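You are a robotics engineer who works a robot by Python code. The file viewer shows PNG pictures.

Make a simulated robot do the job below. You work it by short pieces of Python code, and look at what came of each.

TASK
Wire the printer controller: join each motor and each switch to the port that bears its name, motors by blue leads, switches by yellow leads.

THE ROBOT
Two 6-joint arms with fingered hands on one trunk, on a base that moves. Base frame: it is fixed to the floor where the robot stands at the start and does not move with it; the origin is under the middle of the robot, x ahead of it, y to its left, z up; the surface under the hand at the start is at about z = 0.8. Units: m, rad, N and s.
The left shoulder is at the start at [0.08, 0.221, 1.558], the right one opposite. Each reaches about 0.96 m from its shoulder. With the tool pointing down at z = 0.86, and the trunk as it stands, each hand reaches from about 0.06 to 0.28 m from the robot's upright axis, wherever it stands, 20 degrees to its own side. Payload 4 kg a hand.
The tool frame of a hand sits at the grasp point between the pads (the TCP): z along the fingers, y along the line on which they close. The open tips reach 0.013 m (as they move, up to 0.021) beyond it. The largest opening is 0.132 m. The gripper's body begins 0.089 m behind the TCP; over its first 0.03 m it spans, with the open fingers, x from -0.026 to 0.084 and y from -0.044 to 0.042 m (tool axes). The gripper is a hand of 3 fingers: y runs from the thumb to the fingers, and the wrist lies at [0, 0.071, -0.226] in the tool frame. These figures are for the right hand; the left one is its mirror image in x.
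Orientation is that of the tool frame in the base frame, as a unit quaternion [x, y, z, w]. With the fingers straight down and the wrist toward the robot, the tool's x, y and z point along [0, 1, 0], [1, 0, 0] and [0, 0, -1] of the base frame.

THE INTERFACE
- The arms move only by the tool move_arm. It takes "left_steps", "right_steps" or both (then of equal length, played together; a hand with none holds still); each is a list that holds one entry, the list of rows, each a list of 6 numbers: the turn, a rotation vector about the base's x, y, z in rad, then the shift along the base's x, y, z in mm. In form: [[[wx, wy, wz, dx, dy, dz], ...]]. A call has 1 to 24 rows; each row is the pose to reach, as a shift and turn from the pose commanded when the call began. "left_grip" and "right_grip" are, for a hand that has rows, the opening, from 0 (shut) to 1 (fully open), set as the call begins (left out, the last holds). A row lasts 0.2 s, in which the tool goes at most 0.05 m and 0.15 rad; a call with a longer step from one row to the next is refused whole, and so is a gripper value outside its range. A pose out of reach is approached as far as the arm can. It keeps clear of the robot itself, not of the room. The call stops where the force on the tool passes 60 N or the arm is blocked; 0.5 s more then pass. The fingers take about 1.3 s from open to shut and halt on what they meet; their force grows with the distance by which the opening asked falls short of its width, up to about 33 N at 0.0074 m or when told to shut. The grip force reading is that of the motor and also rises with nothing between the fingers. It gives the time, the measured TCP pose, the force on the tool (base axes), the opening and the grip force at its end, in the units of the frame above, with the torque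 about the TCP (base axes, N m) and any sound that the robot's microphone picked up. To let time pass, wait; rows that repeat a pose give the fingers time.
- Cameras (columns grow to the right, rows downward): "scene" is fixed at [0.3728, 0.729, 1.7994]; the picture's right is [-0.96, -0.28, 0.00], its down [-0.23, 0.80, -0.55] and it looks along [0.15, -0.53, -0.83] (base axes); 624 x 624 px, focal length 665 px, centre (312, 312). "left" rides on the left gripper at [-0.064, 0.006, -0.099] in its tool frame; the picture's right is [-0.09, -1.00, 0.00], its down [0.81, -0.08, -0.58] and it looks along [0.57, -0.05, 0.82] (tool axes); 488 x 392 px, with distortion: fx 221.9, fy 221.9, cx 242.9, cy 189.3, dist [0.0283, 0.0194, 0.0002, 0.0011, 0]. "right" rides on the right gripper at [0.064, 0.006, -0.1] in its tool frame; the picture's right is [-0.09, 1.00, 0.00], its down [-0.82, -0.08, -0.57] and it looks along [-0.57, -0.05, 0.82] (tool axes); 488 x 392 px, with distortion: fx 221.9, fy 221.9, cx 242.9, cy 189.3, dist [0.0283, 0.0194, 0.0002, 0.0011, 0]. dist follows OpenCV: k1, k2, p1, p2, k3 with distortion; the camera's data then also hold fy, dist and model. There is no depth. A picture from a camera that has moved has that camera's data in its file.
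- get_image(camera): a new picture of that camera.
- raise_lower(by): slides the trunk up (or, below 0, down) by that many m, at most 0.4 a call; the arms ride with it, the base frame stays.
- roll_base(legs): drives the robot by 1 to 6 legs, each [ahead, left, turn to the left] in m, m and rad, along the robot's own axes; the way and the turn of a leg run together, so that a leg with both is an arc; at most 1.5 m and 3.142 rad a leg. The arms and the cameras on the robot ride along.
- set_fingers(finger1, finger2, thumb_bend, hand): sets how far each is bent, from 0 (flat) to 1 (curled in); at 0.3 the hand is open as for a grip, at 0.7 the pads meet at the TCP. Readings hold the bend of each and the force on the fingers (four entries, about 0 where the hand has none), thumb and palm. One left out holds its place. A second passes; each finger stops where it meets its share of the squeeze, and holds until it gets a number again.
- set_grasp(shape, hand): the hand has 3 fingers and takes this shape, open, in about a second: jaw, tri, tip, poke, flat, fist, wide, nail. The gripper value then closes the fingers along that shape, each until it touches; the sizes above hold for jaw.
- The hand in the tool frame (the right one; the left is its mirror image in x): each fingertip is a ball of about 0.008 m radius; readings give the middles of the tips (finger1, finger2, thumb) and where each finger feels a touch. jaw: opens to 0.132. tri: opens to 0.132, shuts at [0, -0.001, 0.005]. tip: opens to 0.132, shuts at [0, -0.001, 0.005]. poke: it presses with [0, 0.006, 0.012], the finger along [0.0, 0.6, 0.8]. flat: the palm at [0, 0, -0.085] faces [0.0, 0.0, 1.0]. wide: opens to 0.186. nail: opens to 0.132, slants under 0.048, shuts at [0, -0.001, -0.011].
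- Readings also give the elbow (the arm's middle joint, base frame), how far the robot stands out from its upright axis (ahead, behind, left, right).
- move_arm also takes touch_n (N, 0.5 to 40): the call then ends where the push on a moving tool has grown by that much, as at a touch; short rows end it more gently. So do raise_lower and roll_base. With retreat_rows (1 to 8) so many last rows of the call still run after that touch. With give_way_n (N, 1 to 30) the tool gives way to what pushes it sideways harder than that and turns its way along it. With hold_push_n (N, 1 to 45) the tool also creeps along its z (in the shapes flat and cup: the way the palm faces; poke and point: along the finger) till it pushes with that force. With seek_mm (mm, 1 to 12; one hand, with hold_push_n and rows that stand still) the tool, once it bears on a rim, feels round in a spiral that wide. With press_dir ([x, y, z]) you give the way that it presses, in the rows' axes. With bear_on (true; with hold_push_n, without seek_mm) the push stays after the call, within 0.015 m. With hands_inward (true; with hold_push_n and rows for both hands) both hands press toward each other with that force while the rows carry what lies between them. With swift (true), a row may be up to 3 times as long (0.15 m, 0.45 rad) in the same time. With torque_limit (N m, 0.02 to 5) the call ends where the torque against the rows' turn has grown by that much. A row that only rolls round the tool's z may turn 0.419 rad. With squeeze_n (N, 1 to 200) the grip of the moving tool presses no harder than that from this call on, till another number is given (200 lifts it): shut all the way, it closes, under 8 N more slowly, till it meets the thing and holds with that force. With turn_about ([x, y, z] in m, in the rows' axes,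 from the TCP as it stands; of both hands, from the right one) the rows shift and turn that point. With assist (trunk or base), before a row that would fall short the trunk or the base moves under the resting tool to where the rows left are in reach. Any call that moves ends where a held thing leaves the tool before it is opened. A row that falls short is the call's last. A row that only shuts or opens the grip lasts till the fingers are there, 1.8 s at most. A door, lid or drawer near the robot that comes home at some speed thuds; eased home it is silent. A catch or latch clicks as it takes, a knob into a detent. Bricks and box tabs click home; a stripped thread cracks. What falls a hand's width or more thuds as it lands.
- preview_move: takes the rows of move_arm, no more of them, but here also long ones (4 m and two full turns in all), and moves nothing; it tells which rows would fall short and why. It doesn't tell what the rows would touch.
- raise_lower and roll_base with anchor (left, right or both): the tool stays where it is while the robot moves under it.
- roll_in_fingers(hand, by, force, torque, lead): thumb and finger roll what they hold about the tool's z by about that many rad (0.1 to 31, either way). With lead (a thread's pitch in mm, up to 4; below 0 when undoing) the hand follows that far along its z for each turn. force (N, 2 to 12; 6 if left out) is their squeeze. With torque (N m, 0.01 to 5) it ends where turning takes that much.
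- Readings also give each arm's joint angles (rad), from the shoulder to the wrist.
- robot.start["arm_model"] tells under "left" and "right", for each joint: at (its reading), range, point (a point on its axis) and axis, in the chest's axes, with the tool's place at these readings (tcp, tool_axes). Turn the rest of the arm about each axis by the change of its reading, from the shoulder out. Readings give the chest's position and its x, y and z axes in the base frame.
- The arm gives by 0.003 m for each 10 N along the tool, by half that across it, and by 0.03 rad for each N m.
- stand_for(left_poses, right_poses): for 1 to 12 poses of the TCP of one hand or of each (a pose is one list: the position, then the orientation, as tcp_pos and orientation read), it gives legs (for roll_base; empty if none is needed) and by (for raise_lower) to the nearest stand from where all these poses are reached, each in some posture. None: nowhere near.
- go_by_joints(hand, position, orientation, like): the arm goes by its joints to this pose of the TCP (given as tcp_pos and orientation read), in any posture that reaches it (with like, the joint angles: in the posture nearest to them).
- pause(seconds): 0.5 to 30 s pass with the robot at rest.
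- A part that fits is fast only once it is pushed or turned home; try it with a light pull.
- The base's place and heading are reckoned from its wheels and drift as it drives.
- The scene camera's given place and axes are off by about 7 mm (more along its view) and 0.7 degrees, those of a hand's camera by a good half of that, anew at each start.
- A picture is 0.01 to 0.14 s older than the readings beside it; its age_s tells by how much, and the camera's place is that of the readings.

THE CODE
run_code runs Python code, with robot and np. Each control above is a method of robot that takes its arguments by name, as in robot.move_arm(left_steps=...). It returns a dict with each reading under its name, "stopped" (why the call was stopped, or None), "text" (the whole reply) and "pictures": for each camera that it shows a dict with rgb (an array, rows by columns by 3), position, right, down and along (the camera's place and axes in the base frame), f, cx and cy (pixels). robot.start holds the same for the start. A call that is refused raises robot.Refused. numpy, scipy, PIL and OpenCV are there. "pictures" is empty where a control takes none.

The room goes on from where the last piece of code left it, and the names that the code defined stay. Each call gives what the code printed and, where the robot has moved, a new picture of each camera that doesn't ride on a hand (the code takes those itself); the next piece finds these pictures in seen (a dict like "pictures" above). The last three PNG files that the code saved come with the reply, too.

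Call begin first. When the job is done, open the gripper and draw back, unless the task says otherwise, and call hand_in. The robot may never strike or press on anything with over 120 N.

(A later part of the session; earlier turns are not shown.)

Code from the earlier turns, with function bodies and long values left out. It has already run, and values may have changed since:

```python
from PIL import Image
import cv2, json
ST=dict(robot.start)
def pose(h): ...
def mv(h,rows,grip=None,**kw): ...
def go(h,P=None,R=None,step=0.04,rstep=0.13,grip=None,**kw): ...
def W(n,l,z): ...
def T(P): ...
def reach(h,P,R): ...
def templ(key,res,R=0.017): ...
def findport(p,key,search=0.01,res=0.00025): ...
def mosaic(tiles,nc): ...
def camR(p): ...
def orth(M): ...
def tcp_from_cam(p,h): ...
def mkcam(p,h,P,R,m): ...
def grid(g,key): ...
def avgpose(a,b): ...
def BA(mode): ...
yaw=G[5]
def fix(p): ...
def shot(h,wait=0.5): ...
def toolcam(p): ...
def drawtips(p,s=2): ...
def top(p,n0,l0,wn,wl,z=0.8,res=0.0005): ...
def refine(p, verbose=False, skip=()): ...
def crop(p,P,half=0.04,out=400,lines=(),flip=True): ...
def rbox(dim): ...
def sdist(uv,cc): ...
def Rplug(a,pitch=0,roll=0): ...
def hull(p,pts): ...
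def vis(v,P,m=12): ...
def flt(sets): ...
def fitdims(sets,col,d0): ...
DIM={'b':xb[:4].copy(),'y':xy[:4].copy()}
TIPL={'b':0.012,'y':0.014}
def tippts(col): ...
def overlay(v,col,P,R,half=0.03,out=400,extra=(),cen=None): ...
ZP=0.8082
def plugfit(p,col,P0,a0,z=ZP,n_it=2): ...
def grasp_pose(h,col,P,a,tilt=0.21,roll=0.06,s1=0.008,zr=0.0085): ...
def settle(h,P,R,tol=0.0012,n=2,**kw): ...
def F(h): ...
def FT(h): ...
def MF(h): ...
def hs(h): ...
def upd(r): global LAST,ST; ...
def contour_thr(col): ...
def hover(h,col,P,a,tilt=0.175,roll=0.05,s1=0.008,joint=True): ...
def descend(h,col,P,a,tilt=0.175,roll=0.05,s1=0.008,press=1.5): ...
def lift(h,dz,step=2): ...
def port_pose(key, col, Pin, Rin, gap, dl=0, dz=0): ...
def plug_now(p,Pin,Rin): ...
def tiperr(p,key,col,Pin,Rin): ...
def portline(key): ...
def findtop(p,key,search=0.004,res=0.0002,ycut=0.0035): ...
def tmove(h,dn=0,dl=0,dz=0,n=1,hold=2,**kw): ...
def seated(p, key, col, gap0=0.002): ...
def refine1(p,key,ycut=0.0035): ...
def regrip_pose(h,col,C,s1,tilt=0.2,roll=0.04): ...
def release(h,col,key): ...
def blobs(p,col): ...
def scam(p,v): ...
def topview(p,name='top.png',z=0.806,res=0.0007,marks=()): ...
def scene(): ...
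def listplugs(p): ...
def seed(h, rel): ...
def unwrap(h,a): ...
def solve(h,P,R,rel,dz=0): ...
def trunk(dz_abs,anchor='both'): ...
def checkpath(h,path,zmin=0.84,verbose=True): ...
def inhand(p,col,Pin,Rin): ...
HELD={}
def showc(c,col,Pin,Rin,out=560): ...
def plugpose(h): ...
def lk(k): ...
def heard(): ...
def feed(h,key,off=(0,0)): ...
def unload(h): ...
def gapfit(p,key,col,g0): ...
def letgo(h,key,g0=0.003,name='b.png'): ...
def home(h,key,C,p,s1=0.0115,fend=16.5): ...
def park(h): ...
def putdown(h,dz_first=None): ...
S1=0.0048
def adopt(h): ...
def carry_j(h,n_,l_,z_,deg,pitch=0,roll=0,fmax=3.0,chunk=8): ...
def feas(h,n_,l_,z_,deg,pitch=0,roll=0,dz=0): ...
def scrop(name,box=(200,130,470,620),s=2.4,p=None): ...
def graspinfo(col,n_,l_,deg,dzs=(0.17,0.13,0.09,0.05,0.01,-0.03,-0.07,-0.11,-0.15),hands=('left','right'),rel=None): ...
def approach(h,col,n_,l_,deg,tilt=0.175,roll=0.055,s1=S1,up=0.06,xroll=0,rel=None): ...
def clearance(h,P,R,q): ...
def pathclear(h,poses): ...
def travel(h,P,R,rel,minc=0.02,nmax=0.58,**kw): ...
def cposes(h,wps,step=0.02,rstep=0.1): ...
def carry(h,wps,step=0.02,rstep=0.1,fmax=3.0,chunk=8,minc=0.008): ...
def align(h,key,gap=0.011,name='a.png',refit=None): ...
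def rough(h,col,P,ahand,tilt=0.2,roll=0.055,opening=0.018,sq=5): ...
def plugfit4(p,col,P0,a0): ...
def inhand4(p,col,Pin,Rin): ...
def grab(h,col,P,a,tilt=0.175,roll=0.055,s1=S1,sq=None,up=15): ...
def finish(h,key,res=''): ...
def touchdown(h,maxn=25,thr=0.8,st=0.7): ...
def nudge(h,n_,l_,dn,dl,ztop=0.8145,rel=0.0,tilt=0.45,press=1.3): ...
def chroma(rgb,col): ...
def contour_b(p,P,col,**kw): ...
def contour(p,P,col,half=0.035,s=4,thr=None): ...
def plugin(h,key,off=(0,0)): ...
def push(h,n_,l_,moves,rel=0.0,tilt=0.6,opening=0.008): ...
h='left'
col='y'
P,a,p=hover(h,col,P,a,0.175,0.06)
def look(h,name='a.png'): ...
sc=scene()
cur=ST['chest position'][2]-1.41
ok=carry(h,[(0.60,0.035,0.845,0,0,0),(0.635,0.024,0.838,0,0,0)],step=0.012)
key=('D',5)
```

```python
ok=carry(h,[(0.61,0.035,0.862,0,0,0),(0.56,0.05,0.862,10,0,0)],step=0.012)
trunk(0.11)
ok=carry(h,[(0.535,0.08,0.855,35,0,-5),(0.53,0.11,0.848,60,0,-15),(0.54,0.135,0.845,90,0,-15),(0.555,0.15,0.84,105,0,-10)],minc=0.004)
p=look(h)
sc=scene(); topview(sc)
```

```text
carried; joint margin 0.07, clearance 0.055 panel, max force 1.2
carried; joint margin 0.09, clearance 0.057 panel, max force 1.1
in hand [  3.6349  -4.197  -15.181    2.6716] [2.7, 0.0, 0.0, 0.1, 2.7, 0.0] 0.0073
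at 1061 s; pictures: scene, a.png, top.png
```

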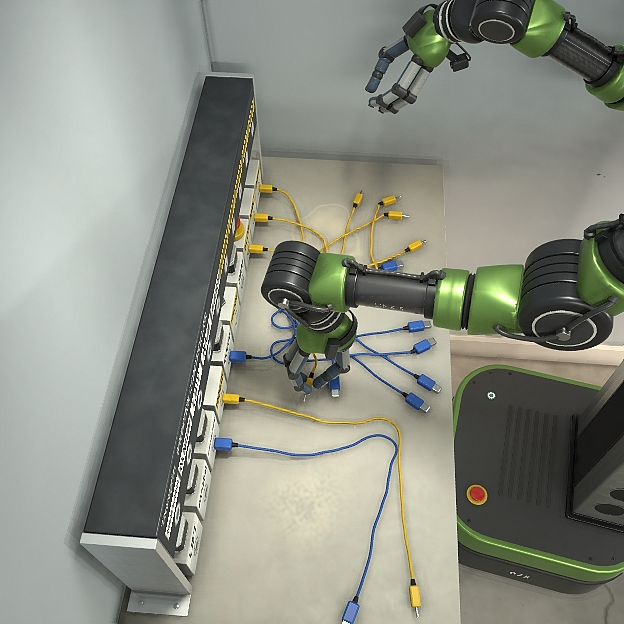

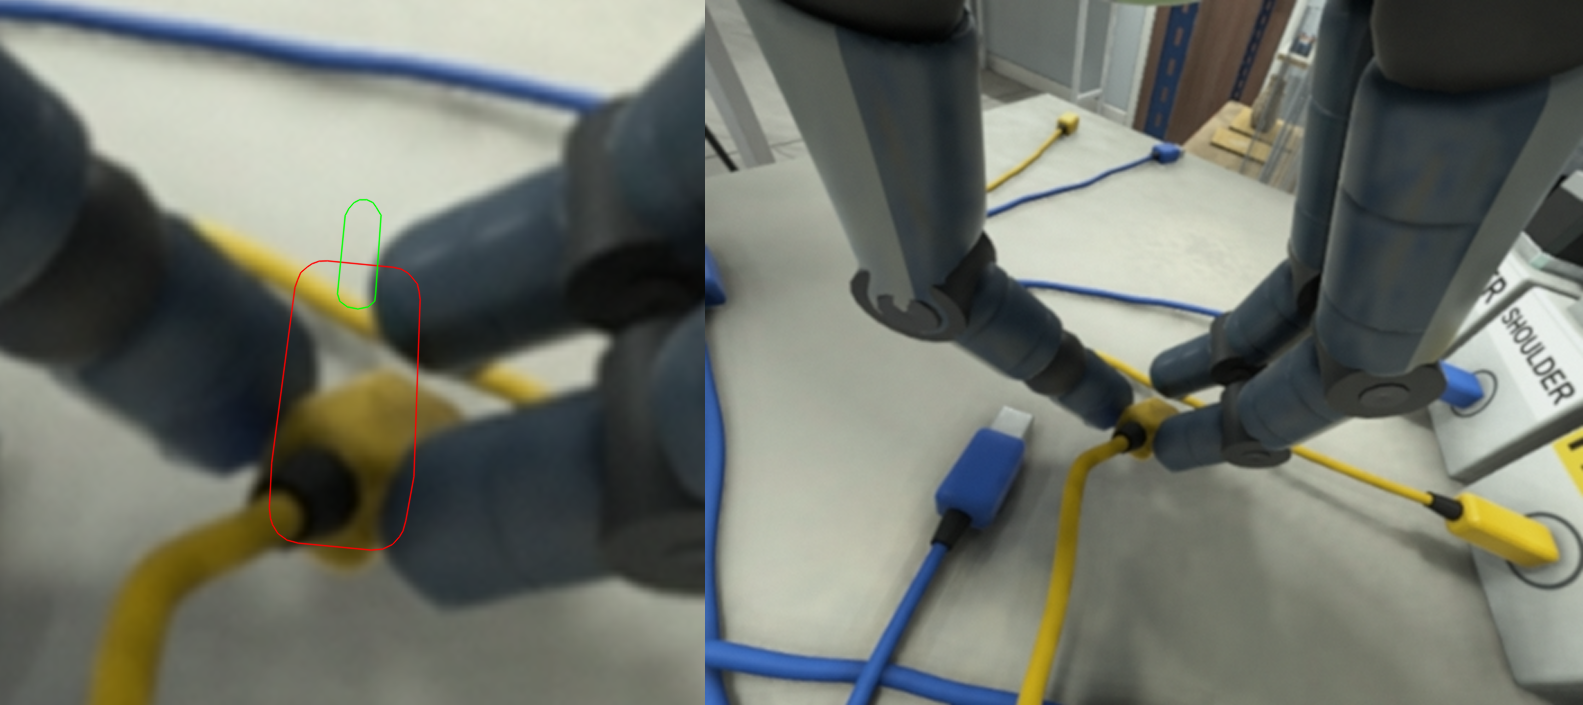

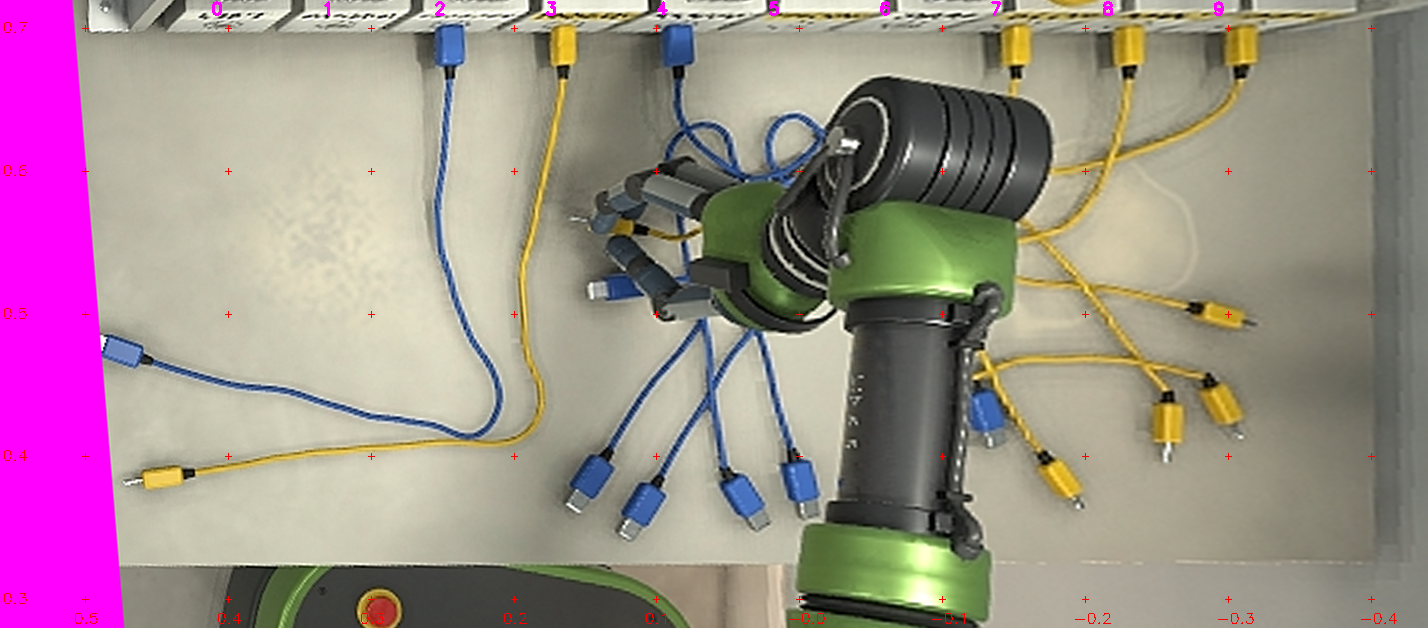

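```python
tmove(h,-2,0,-8,n=3)
for i in range(12):
    mv(h,[[0,0,0,0,0,-1.5]]*3)
    if MF(h)[2]>0.5 or sum(ST[h+'_finger forces'])<2: break
print(i,pose(h)[0][2],MF(h),ST[h+'_finger forces'])
mv(h,[[0]*6]*4,grip=0.026/0.132); lift(h,30,6)
park(h)
sc=scene(); topview(sc); listplugs(sc)
```

```text
8 0.8271 [ 0.19 -0.12  1.12] [3.8, 1.3, 0.1, 0.0, 4.2, 0.0]
OFF left 0.071 0.004 time_s: 1073.4
left_tcp_pos: [0.5173, 0.2483, 0.879]
left_orientation: [0.525, 0.838, 0.148, -0.009]
left_wrist_force: [0.6, 0.9, -0.7]
left_torque: [0.0, 0.0, -0.04]
left_width: 0.0259
left_grip_force: 0.0
left_shape: jaw
left_bend: [0.62, 0.62, 0.62]
left_finger forces: [0.0, 0.0, 0.0, 0.0, 0.0, 0
b [[0.432, -0.128], [0.401, -0.094], [0.383, 0.001], [0.373, 0.041], [0.687, 0.086], [0.518, 0.121], [0.367, 0.11], [0.387, 0.145], [0.688, 0.245], [0.474, 0.474]]
y [[0.688, -0.307], [0.499, -0.294], [0.437, -0.294], [0.424, -0.256], [0.688, -0.229], [0.384, -0.181], [0.688, -0.15], [0.604, -0.106], [0.57, 0.121], [0.688, 0.166], [0.386, 0.447]]
at 1079 s; pictures: scene, top.png
```

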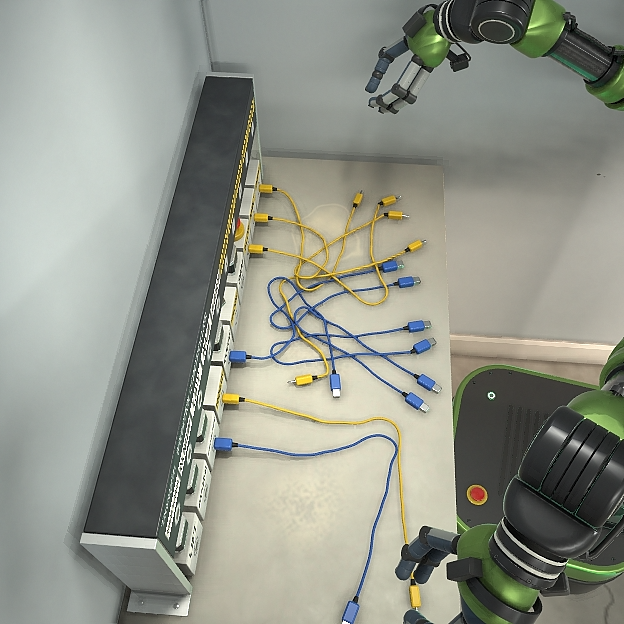

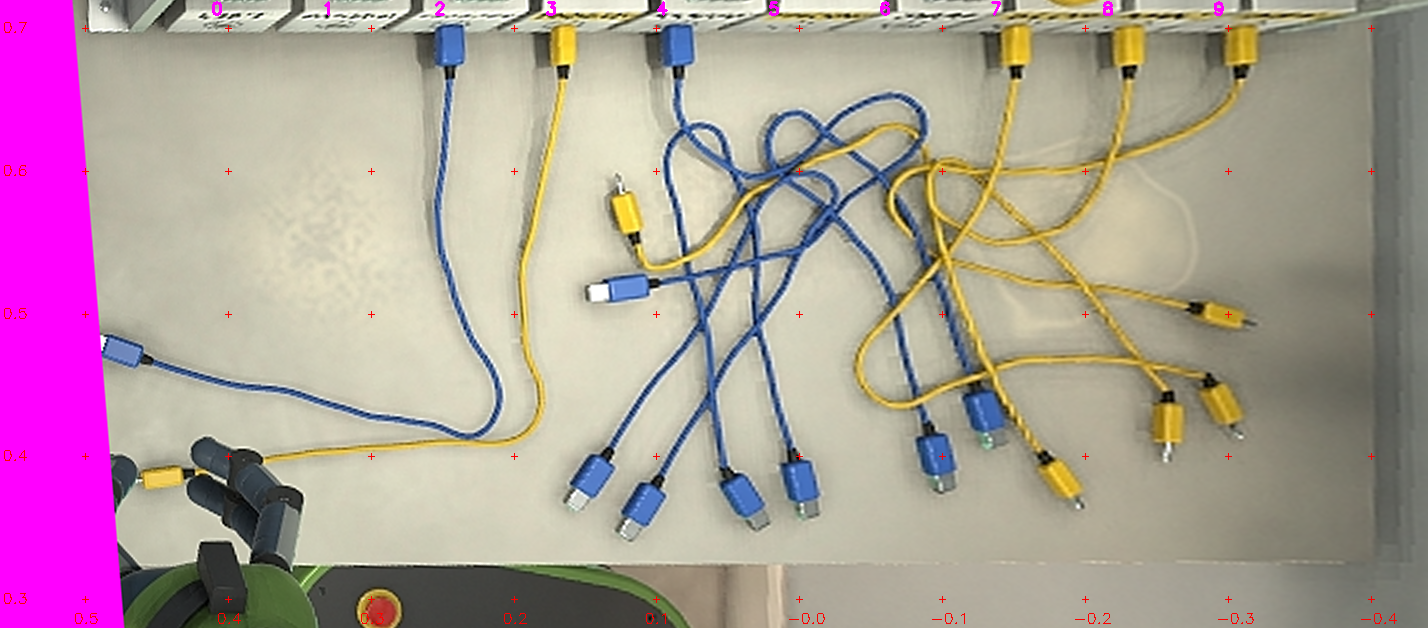

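```python
graspinfo('y',0.57,0.121,15,dzs=(0.15,0.13,0.11,0.09,0.07,0.05),hands=('left',))
P,a=approach(h,col,0.57,0.121,15)
```

```text
y 0.57 0.121 15 l: [0.15] 0.52/0.42 q7 -0.7; [0.13] 0.48/0.36 q7 -0.8; [0.11] 0.42/0.30 q7 -0.8; [0.09] 0.36/0.25 q7 -0.9; [0.07] 0.30/0.20 q7 -0.9; [0.05] 0.25/0.15 q7 -0.9;
plug [0.5734 0.1228 0.8082] 6.2 1.51
plug [0.5729 0.122  0.8082] 26.026068144360483 1.2866192536928907
at 1085 s; pictures: scene, a.png
```

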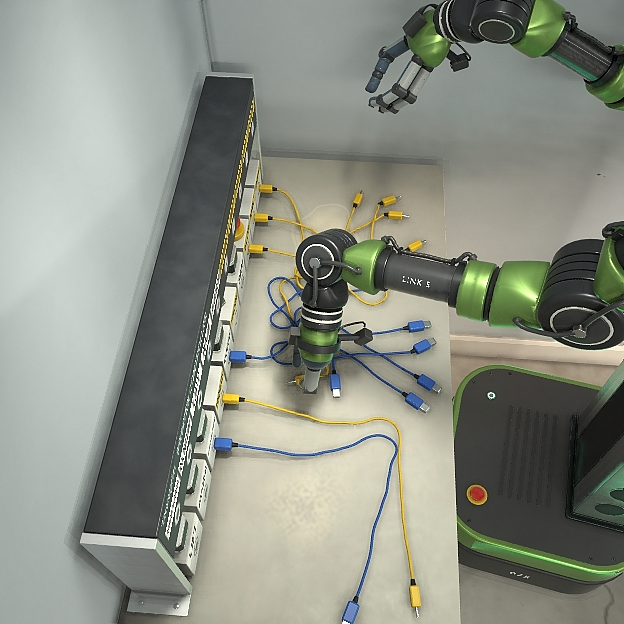

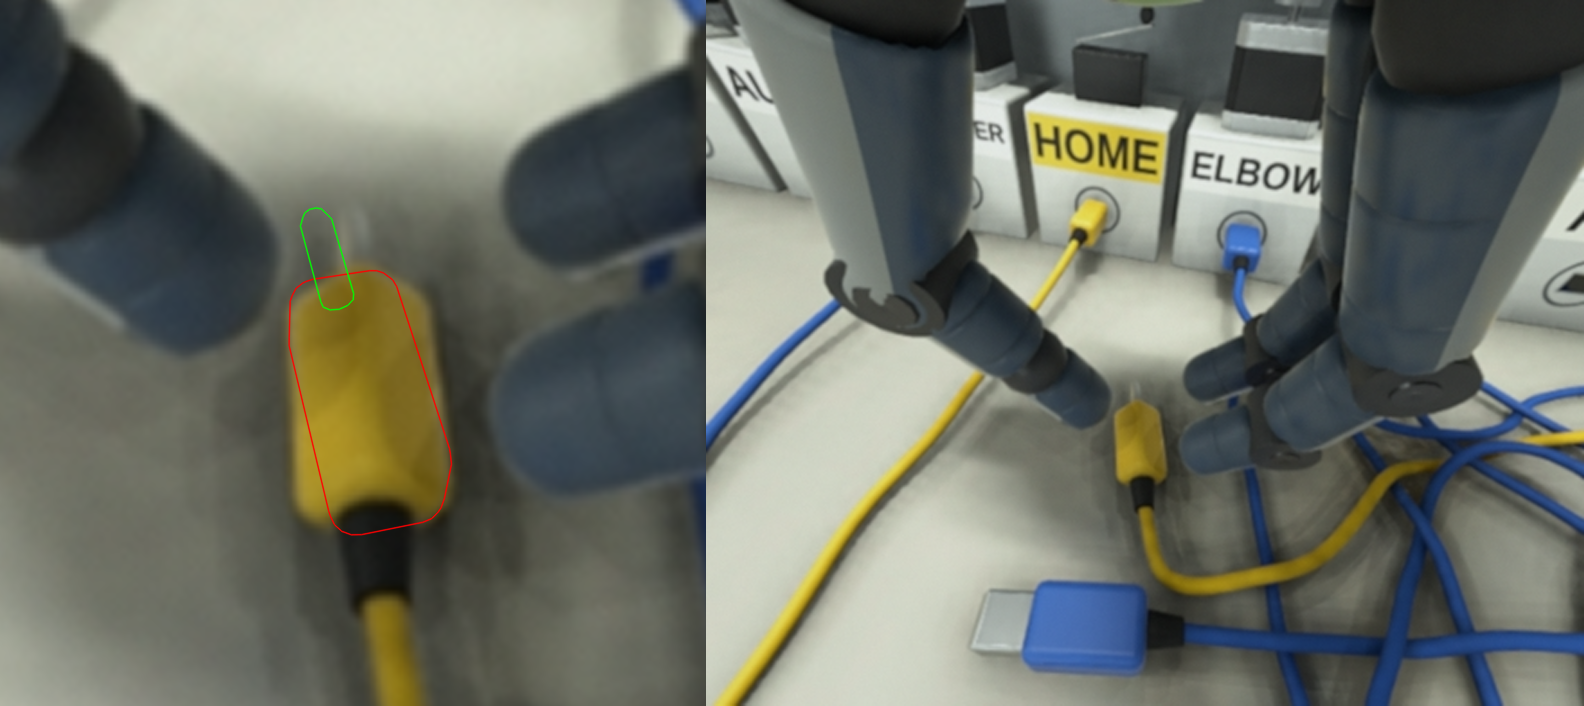

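```python
print(DIM,TIPL)
P=W(0.573,0.1215,ZP); a=yaw+np.radians(11)
Pg,Rg=grasp_pose(h,col,P,a,0.175,0.055,S1)
go(h,Pg+[0,0,0.02],Rg,step=0.005,grip=0.026/0.132)
descend(h,col,P,a,0.175,0.055,S1,press=1.2)
pa=shot(h)
Pin=pa['tcp'][1].T@(P-pa['tcp'][0]); Rin=pa['tcp'][1].T@Rplug(a)
Image.fromarray(overlay(toolcam(pa),col,Pin,Rin,out=700,half=0.035)).save('a.png')
```

```text
{'b': array([0.0278, 0.0165, 0.0126, 0.0031]), 'y': array([0.0275, 0.0126, 0.0128, 0.003 ])} {'b': 0.011, 'y': 0.014}
down: z-err 0.4 [0.1, 0.0, 0.0, 0.1, 3.2, 0.0] [None, None, [-0.0049, -0.0234, 0.0149]]
at 1091 s; pictures: scene, a.png
```

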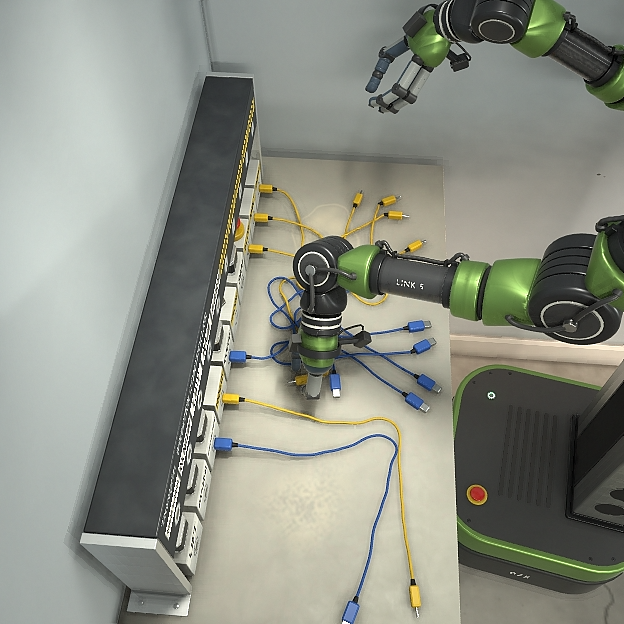

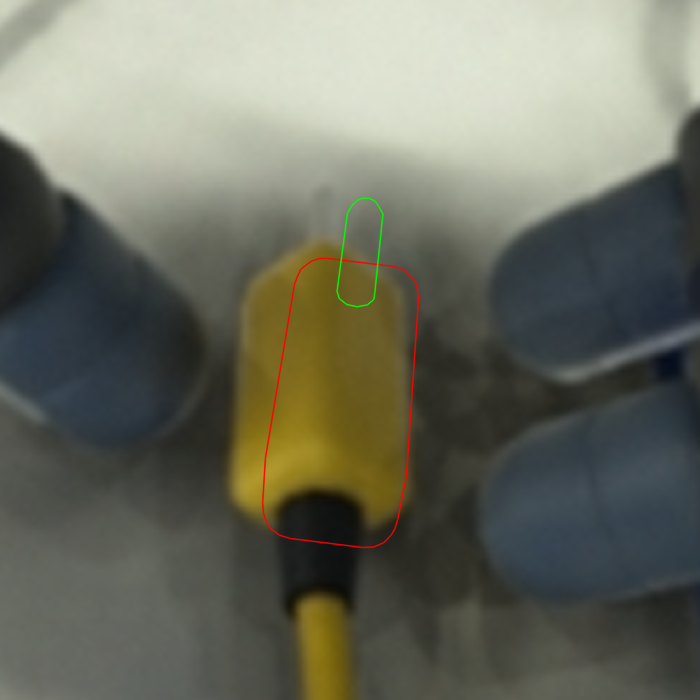

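```python
P=W(0.5725,0.1228,ZP); a=yaw+np.radians(15)
Pg,Rg=grasp_pose(h,col,P,a,0.175,0.045,S1)
mv(h,[[0,0,0,0,0,1.5]]*2); go(h,Pg+[0,0,0.002],Rg,step=0.002); go(h,Pg+[0,0,0.0005],Rg,step=0.002)
print(ST[h+'_finger forces'])
mv(h,[[0]*6]*12,grip=0,squeeze_n=6); pb=shot(h)
print(ST[h+'_width'],ST[h+'_finger forces'],LAST.get(h+'_touch'))
Pin=pb['tcp'][1].T@(P-pb['tcp'][0]); Rin=pb['tcp'][1].T@Rplug(a)
Image.fromarray(overlay(toolcam(pb),col,Pin,Rin,out=700,half=0.035)).save('a.png')
```

```text
[0.3, 0.0, 0.0, 0.0, 0.4, 0.0]
0.013 [2.4, 3.3, 0.0, 0.0, 5.2, 0.0] [[-0.0109, 0.0072, 0.0037], [0.011, 0.008, 0.0074], [-0.0007, -0.0089, 0.0073]]
at 1097 s; pictures: scene, a.png
```

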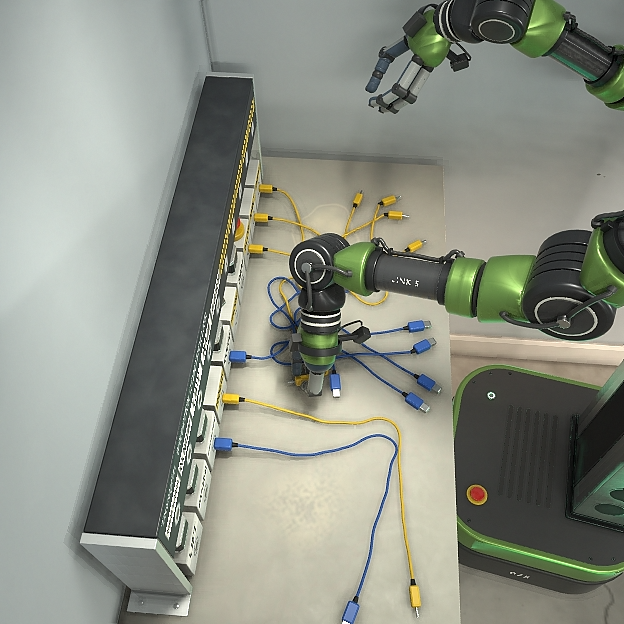

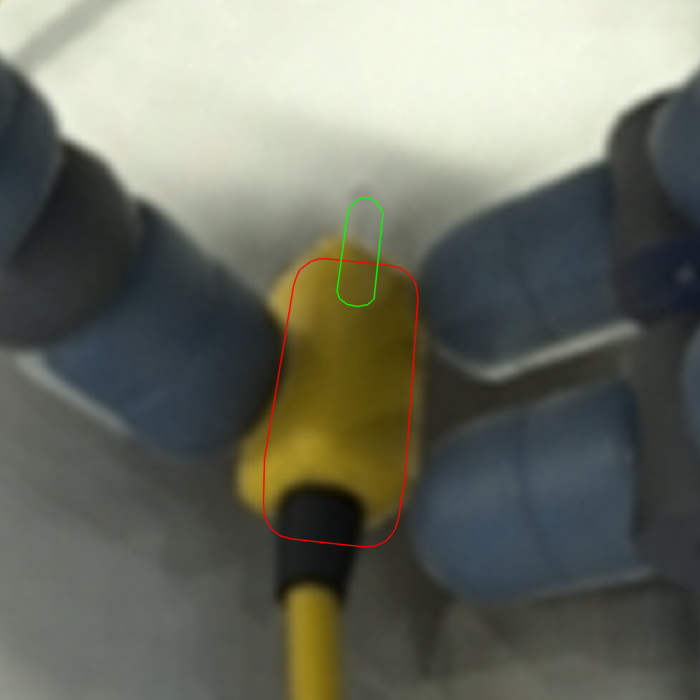

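```python
HELD[h]=dict(col='y',Pin=Pin+pb['tcp'][1].T@np.array([0,0,0.0015]),Rin=Rin,ref=pb)
lift(h,15,5)
print(ST[h+'_width'],ST[h+'_finger forces'])
for r_ in (-40,-30,-20,20,30,40): print(r_,feas(h,0.5725,0.1228,0.835,15,0,r_))
p=look(h)
```

```text
STOPPED: stopped in row 3 (left hand): the held thing left the tool; the commanded pose is now the measured one
0.0003 [0.4, 0.0, 0.0, 0.0, 0.1, 0.2]
-40 0.73
-30 0.63
-20 0.53
20 0.21
30 None
40 None
in hand [-2.0376  1.9404  7.4456  2.707 ] [0.1, 0.0, 0.1, 0.1, 0.1, 0.1] 0.0003
at 1099 s; pictures: scene, a.png
```

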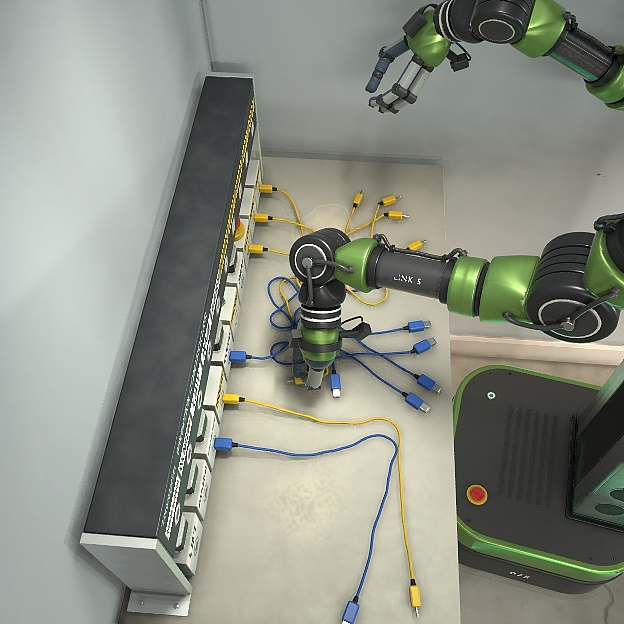

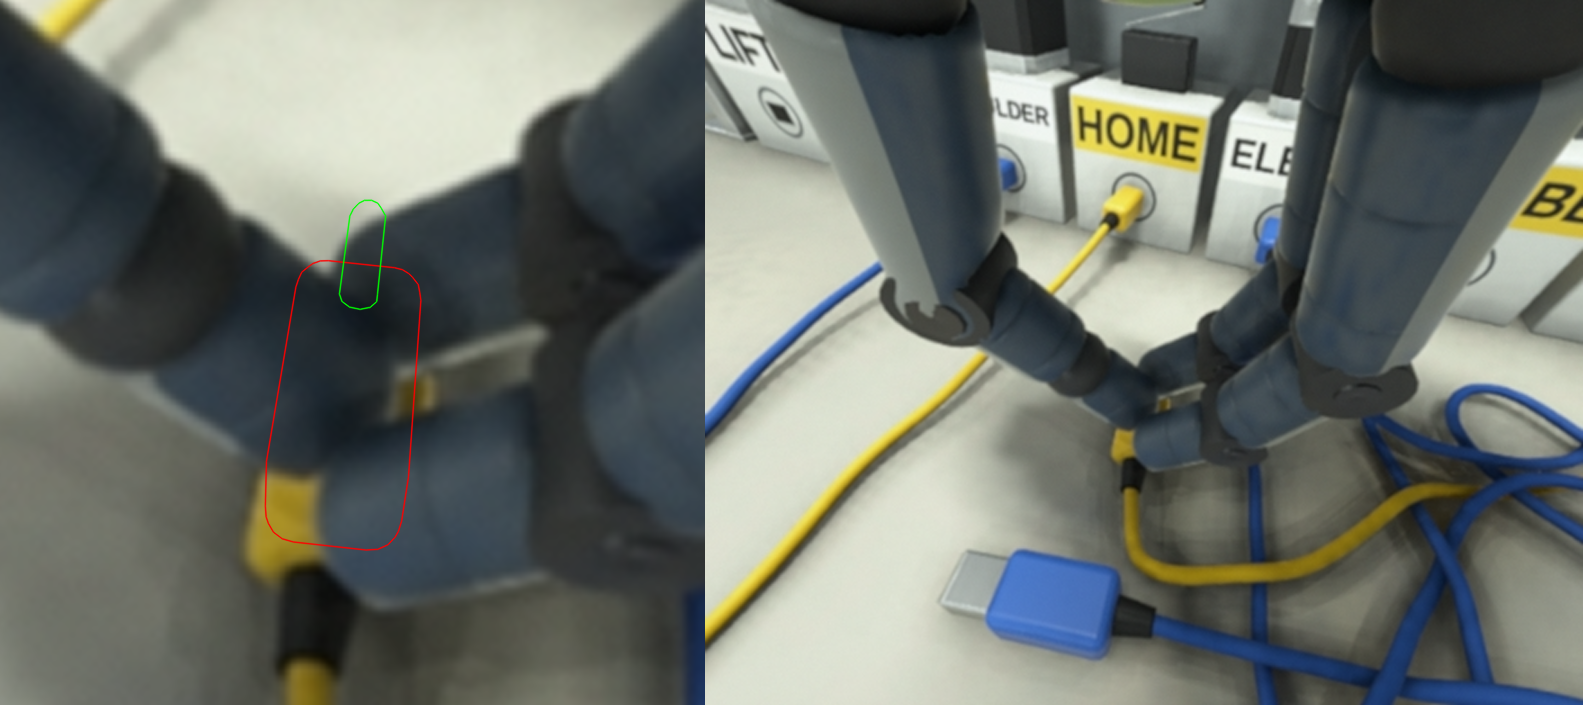

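```python
mv(h,[[0,0,0,0,0,4],[0,0,0,0,0,8],[0,0,0,0,0,8],[0,0,0,0,0,8]],grip=0.028/0.132)
p=shot(h); P,a,e=plugfit(p,col,P,a); print(T(P),np.degrees(a-yaw),e)
Image.fromarray(np.hstack([overlay(p,col,P,Rplug(a),out=705,half=0.035),cv2.resize(p['rgb'][::-1,::-1],None,fx=1.8,fy=1.8,interpolation=cv2.INTER_CUBIC)[:705]])).save('a.png')
```

```text
[0.5745 0.1241 0.8082] 14.210533160130902 0.9648485044562909
at 1100 s; pictures: scene, a.png
```

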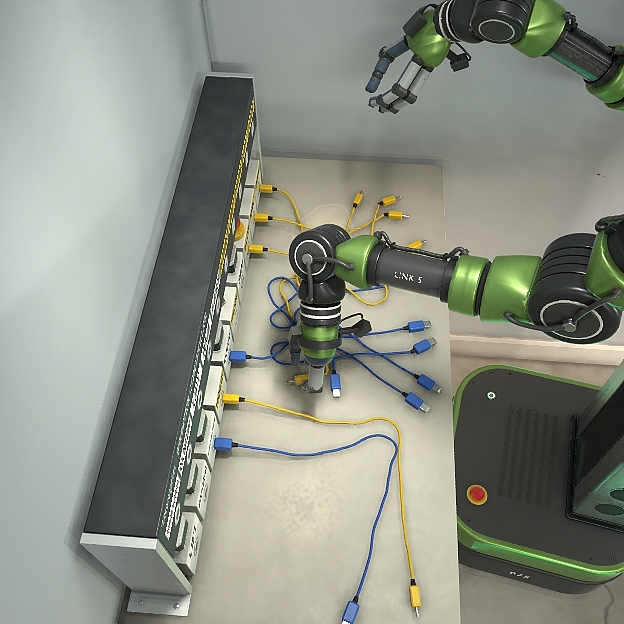

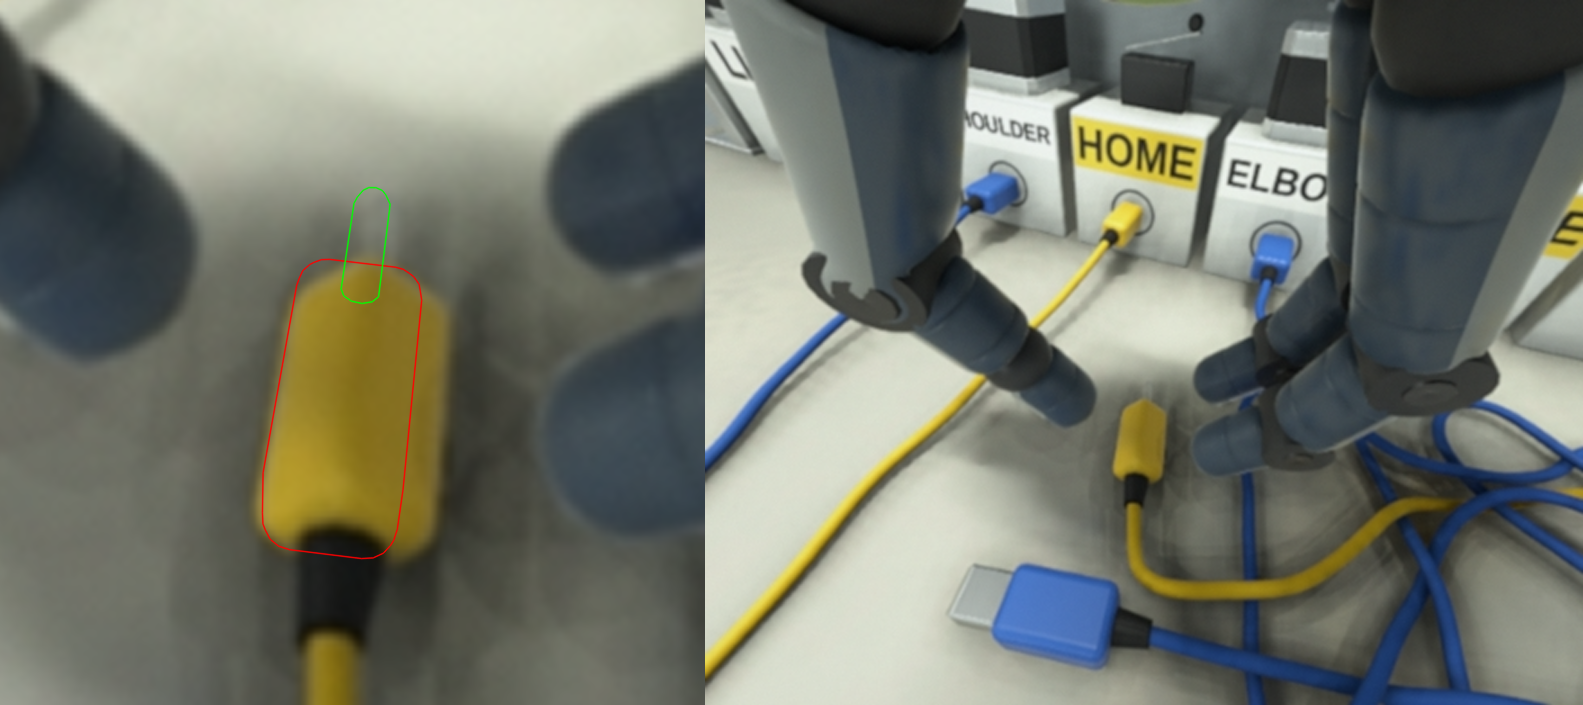

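```python
P=W(0.5735,0.1230,ZP); a=yaw+np.radians(14)
Pg,Rg=grasp_pose(h,col,P,a,0.03,0.025,0.003); q,ok,m=solve(h,Pg,Rg,unwrap(h,a)); print(ok,m,clearance(h,Pg,Rg,q))
go(h,Pg+[0,0,0.015],Rg,step=0.005,rstep=0.05,grip=0.026/0.132)
descend(h,col,P,a,0.03,0.025,0.003,press=1.0)
mv(h,[[0]*6]*12,grip=0,squeeze_n=5); pb=shot(h)
print(ST[h+'_width'],ST[h+'_finger forces'],LAST.get(h+'_touch'))
Pin=pb['tcp'][1].T@(P-pb['tcp'][0]); Rin=pb['tcp'][1].T@Rplug(a)
HELD[h]=dict(col='y',Pin=Pin,Rin=Rin,ref=pb)
Image.fromarray(overlay(toolcam(pb),col,Pin,Rin,out=700,half=0.035)).save('a.png')
for w in [(0.57,0.14,0.812,45),(0.565,0.15,0.812,80),(0.555,0.155,0.812,110),(0.555,0.155,0.812,130)]: print(w,feas(h,*w))
```

```text
True 0.3771238674168602 (np.float64(0.041791444002995407), 'table')
down: z-err 0.8 [0.0, 0.0, 0.0, 0.0, 5.1, 0.0] [None, None, [-0.0043, -0.0246, 0.0151]]
0.0136 [3.1, 3.1, 0.0, 0.0, 9.0, 0.0] [[-0.0128, 0.0092, 0.0052], [0.0118, 0.0092, 0.0062], [-0.003, -0.0116, 0.0087]]
(0.57, 0.14, 0.812, 45) 0.19
(0.565, 0.15, 0.812, 80) 0.12
(0.555, 0.155, 0.812, 110) 0.13
(0.555, 0.155, 0.812, 130) 0.2
at 1109 s; pictures: scene, a.png
```

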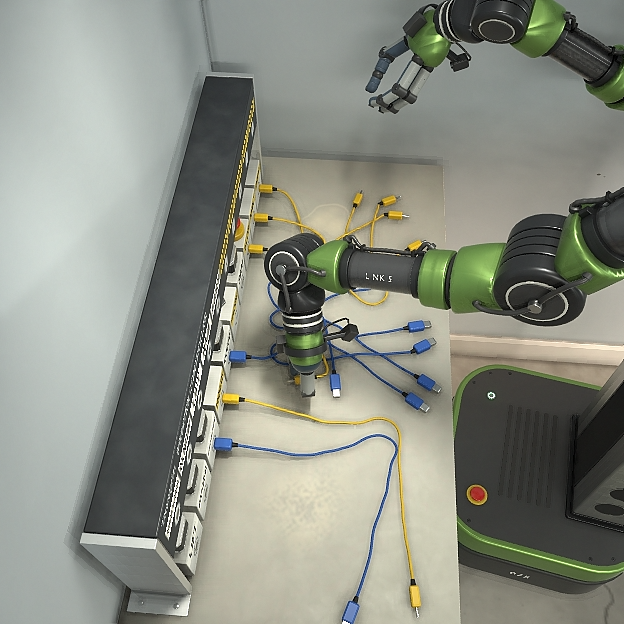

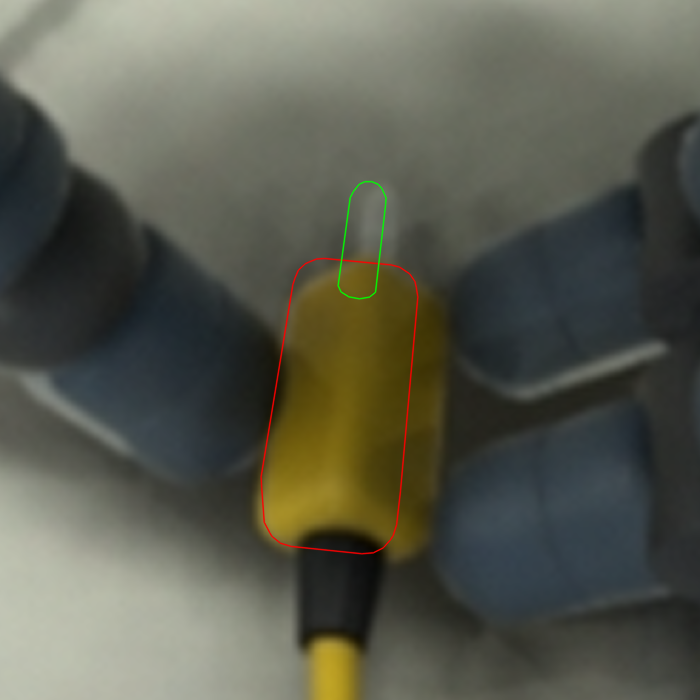

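```python
mv(h,[[0,0,0,0,0,1],[0,0,0,0,0,2],[0,0,0,0,0,2.5]]); print(ST[h+'_width'],ST[h+'_finger forces'])
ok=carry(h,[(0.57,0.138,0.811,45),(0.563,0.152,0.811,80),(0.557,0.16,0.811,110),(0.556,0.162,0.811,125)],step=0.008,rstep=0.1,minc=0.004,chunk=4)
p=look(h)
```

```text
0.0135 [3.1, 3.0, 0.0, 0.1, 5.6, 0.0]
carry halted at [0.568  0.142  0.811  0.9599 0.     0.    ] [-0.3893 -0.4341  0.6   ] [0.0, 0.3, 0.0, 0.0, 0.4, 0.0]
in hand [ -4.0258  -2.5903 -10.589    0.7347] [1.1, 1.5, 0.0, 0.1, 2.5, 0.1] 0.0123
at 1113 s; pictures: scene, a.png
```

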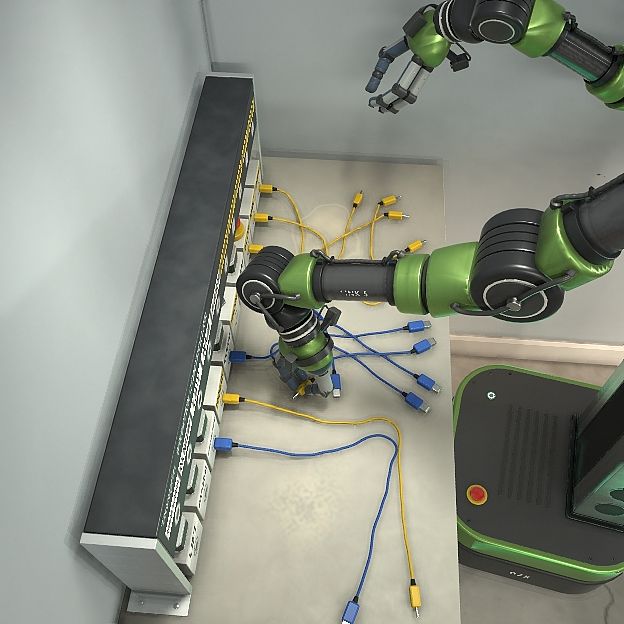

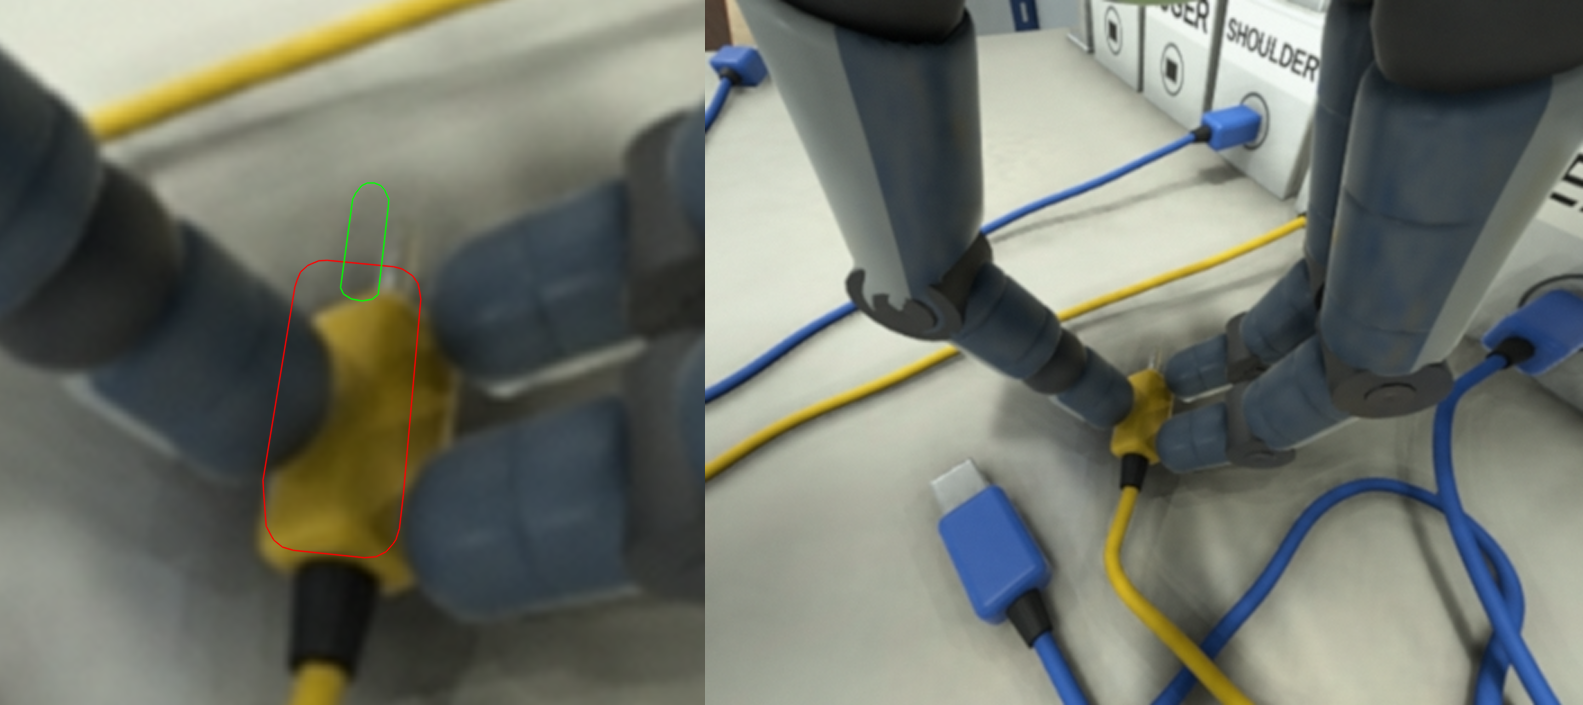

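```python
mv(h,[[0]*6]*4,grip=0.026/0.132); lift(h,8,4)
p=shot(h); C,Rp=plugpose(h); P,a,e=plugfit(p,col,np.array([C[0],C[1],ZP]),np.arctan2(Rp[1,0],Rp[0,0])); print(T(P),np.degrees(a-yaw),e)
Image.fromarray(np.hstack([overlay(p,col,P,Rplug(a),out=705,half=0.035),cv2.resize(p['rgb'][::-1,::-1],None,fx=1.8,fy=1.8,interpolation=cv2.INTER_CUBIC)[:705]])).save('a.png')
```

```text
[0.5719 0.1252 0.8082] 25.673749921411666 0.9921732910467949
at 1116 s; pictures: scene, a.png
```

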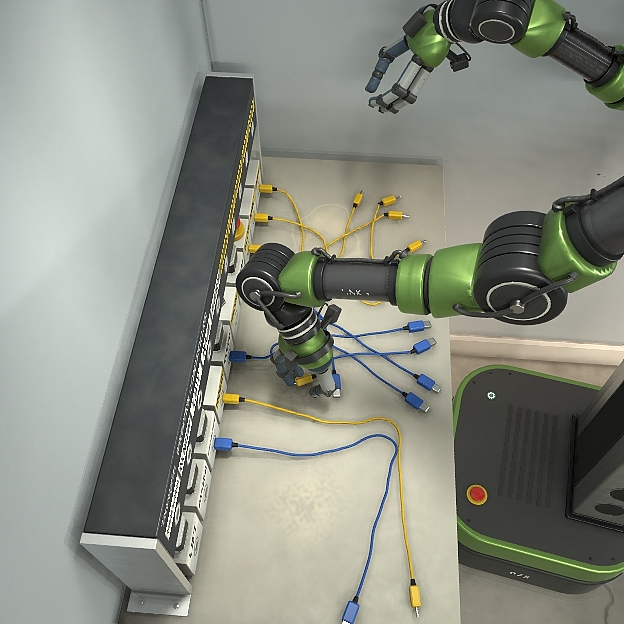

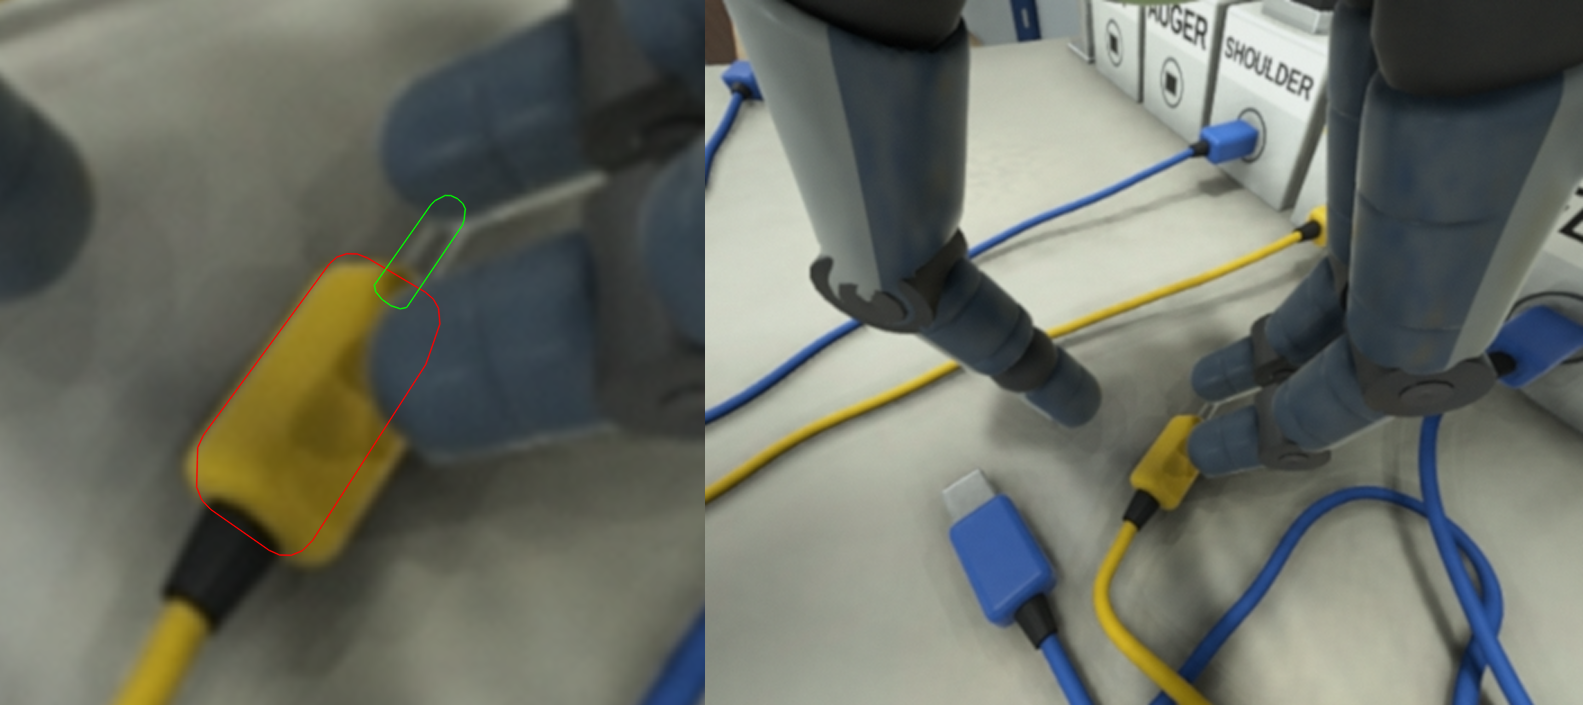

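```python
P=W(0.5715,0.124,ZP); a=yaw+np.radians(21)
lift(h,10,5)
Pg,Rg=grasp_pose(h,col,P,a,0.03,0.0,0.003); q,ok,m=solve(h,Pg,Rg,unwrap(h,a)); print(ok,m,clearance(h,Pg,Rg,q))
go(h,Pg+[0,0,0.02],Rg,step=0.005,rstep=0.08,grip=0.026/0.132)
descend(h,col,P,a,0.03,0.0,0.003,press=1.0)
mv(h,[[0]*6]*12,grip=0,squeeze_n=4); pb=shot(h)
print(ST[h+'_width'],ST[h+'_finger forces'],LAST.get(h+'_touch'),MF(h))
Pin=pb['tcp'][1].T@(P-pb['tcp'][0]); Rin=pb['tcp'][1].T@Rplug(a)
HELD[h]=dict(col='y',Pin=Pin,Rin=Rin,ref=pb)
Image.fromarray(overlay(toolcam(pb),col,Pin,Rin,out=700,half=0.035)).save('b.png')
C,Rp=plugpose(h); z0=C[2]+0.0003
ok=carry(h,[(0.57,0.138,z0,50),(0.563,0.152,z0,85),(0.557,0.16,z0,115),(0.556,0.162,z0,140)],step=0.008,rstep=0.1,minc=0.004,chunk=4,fmax=8)
p=look(h)
```

```text
True 0.321243555074874 (np.float64(0.043438527608881686), 'table')
down: z-err 0.2 [1.6, 0.0, 0.1, 0.1, 0.0, 0.1] [[-0.0157, 0.0202, 0.014], None, None]
0.0145 [2.1, 1.2, 0.1, 0.0, 1.9, 0.1] [[-0.0151, 0.0115, 0.0089], [0.0109, 0.0075, 0.0032], [0.001, -0.0075, 0.0068]] [ 0.92 -0.67  1.83]
Traceback (most recent call last):
  File "code114", line 12, in <module>
    ok=carry(h,[(0.57,0.138,z0,50),(0.563,0.152,z0,85),(0.557,0.16,z0,115),(0.556,0.162,z0,140)],step=0.008,rstep=0.1,minc=0.004,chunk=4,fmax=8)
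  File "code58", line 44, in carry
    H=HELD[h]; poses=cposes(h,wps,step,rstep); w,mm=pathclear(h,poses); assert w[0]>minc,('clearance',w)
                                                                               ^^^^^^^^^
AssertionError: ('clearance', (np.float64(-0.0001939594379639087), 'panel', array([0.5658, 0.1527, 0.8157])))
at 1127 s; pictures: scene, b.png
```

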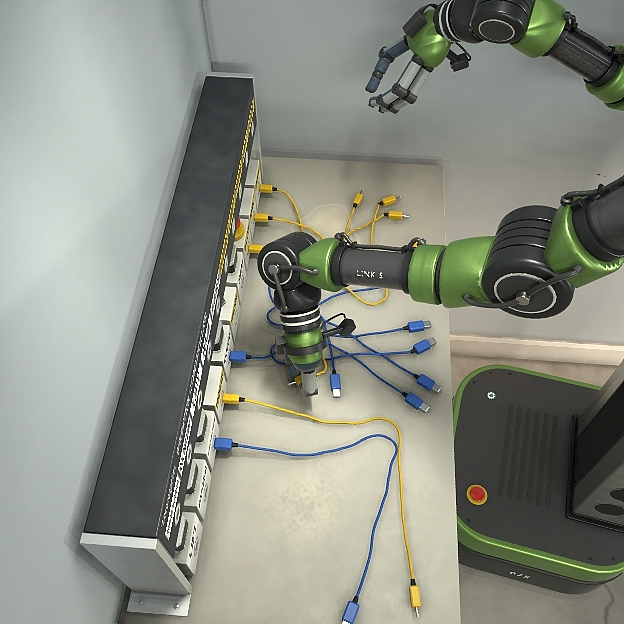

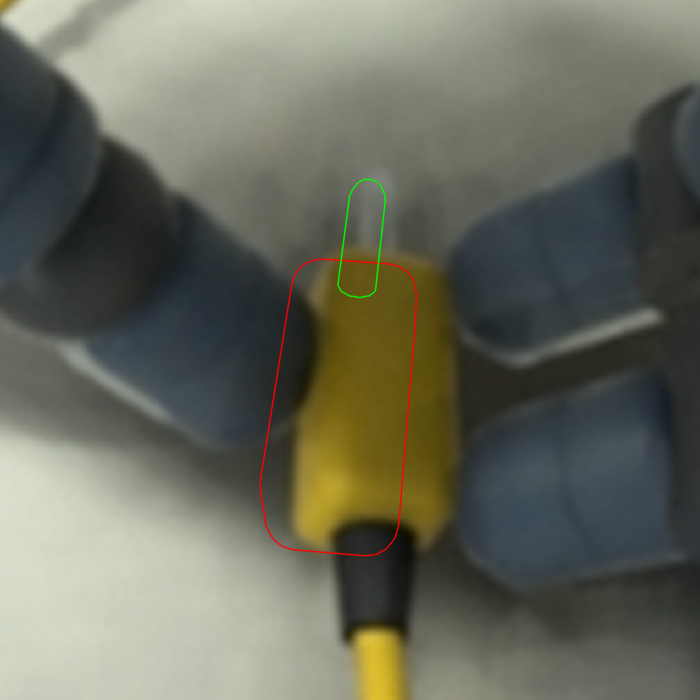

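```python
mv(h,[[0,0,0,0,0,0.3]]*2)
mv(h,[[0]*6]*10,grip=0,squeeze_n=9); pb=shot(h)
print(ST[h+'_width'],ST[h+'_finger forces'],LAST.get(h+'_touch'),MF(h))
Image.fromarray(overlay(toolcam(pb),col,Pin,Rin,out=700,half=0.035)).save('b.png')
```

```text
0.0133 [3.3, 3.0, 0.0, 0.0, 6.3, 0.1] [[-0.0124, 0.0072, 0.0032], [0.0104, 0.0072, 0.0028], [-0.0006, -0.007, 0.0053]] [-0.1  -0.23  0.33]
at 1130 s; pictures: scene, b.png
```

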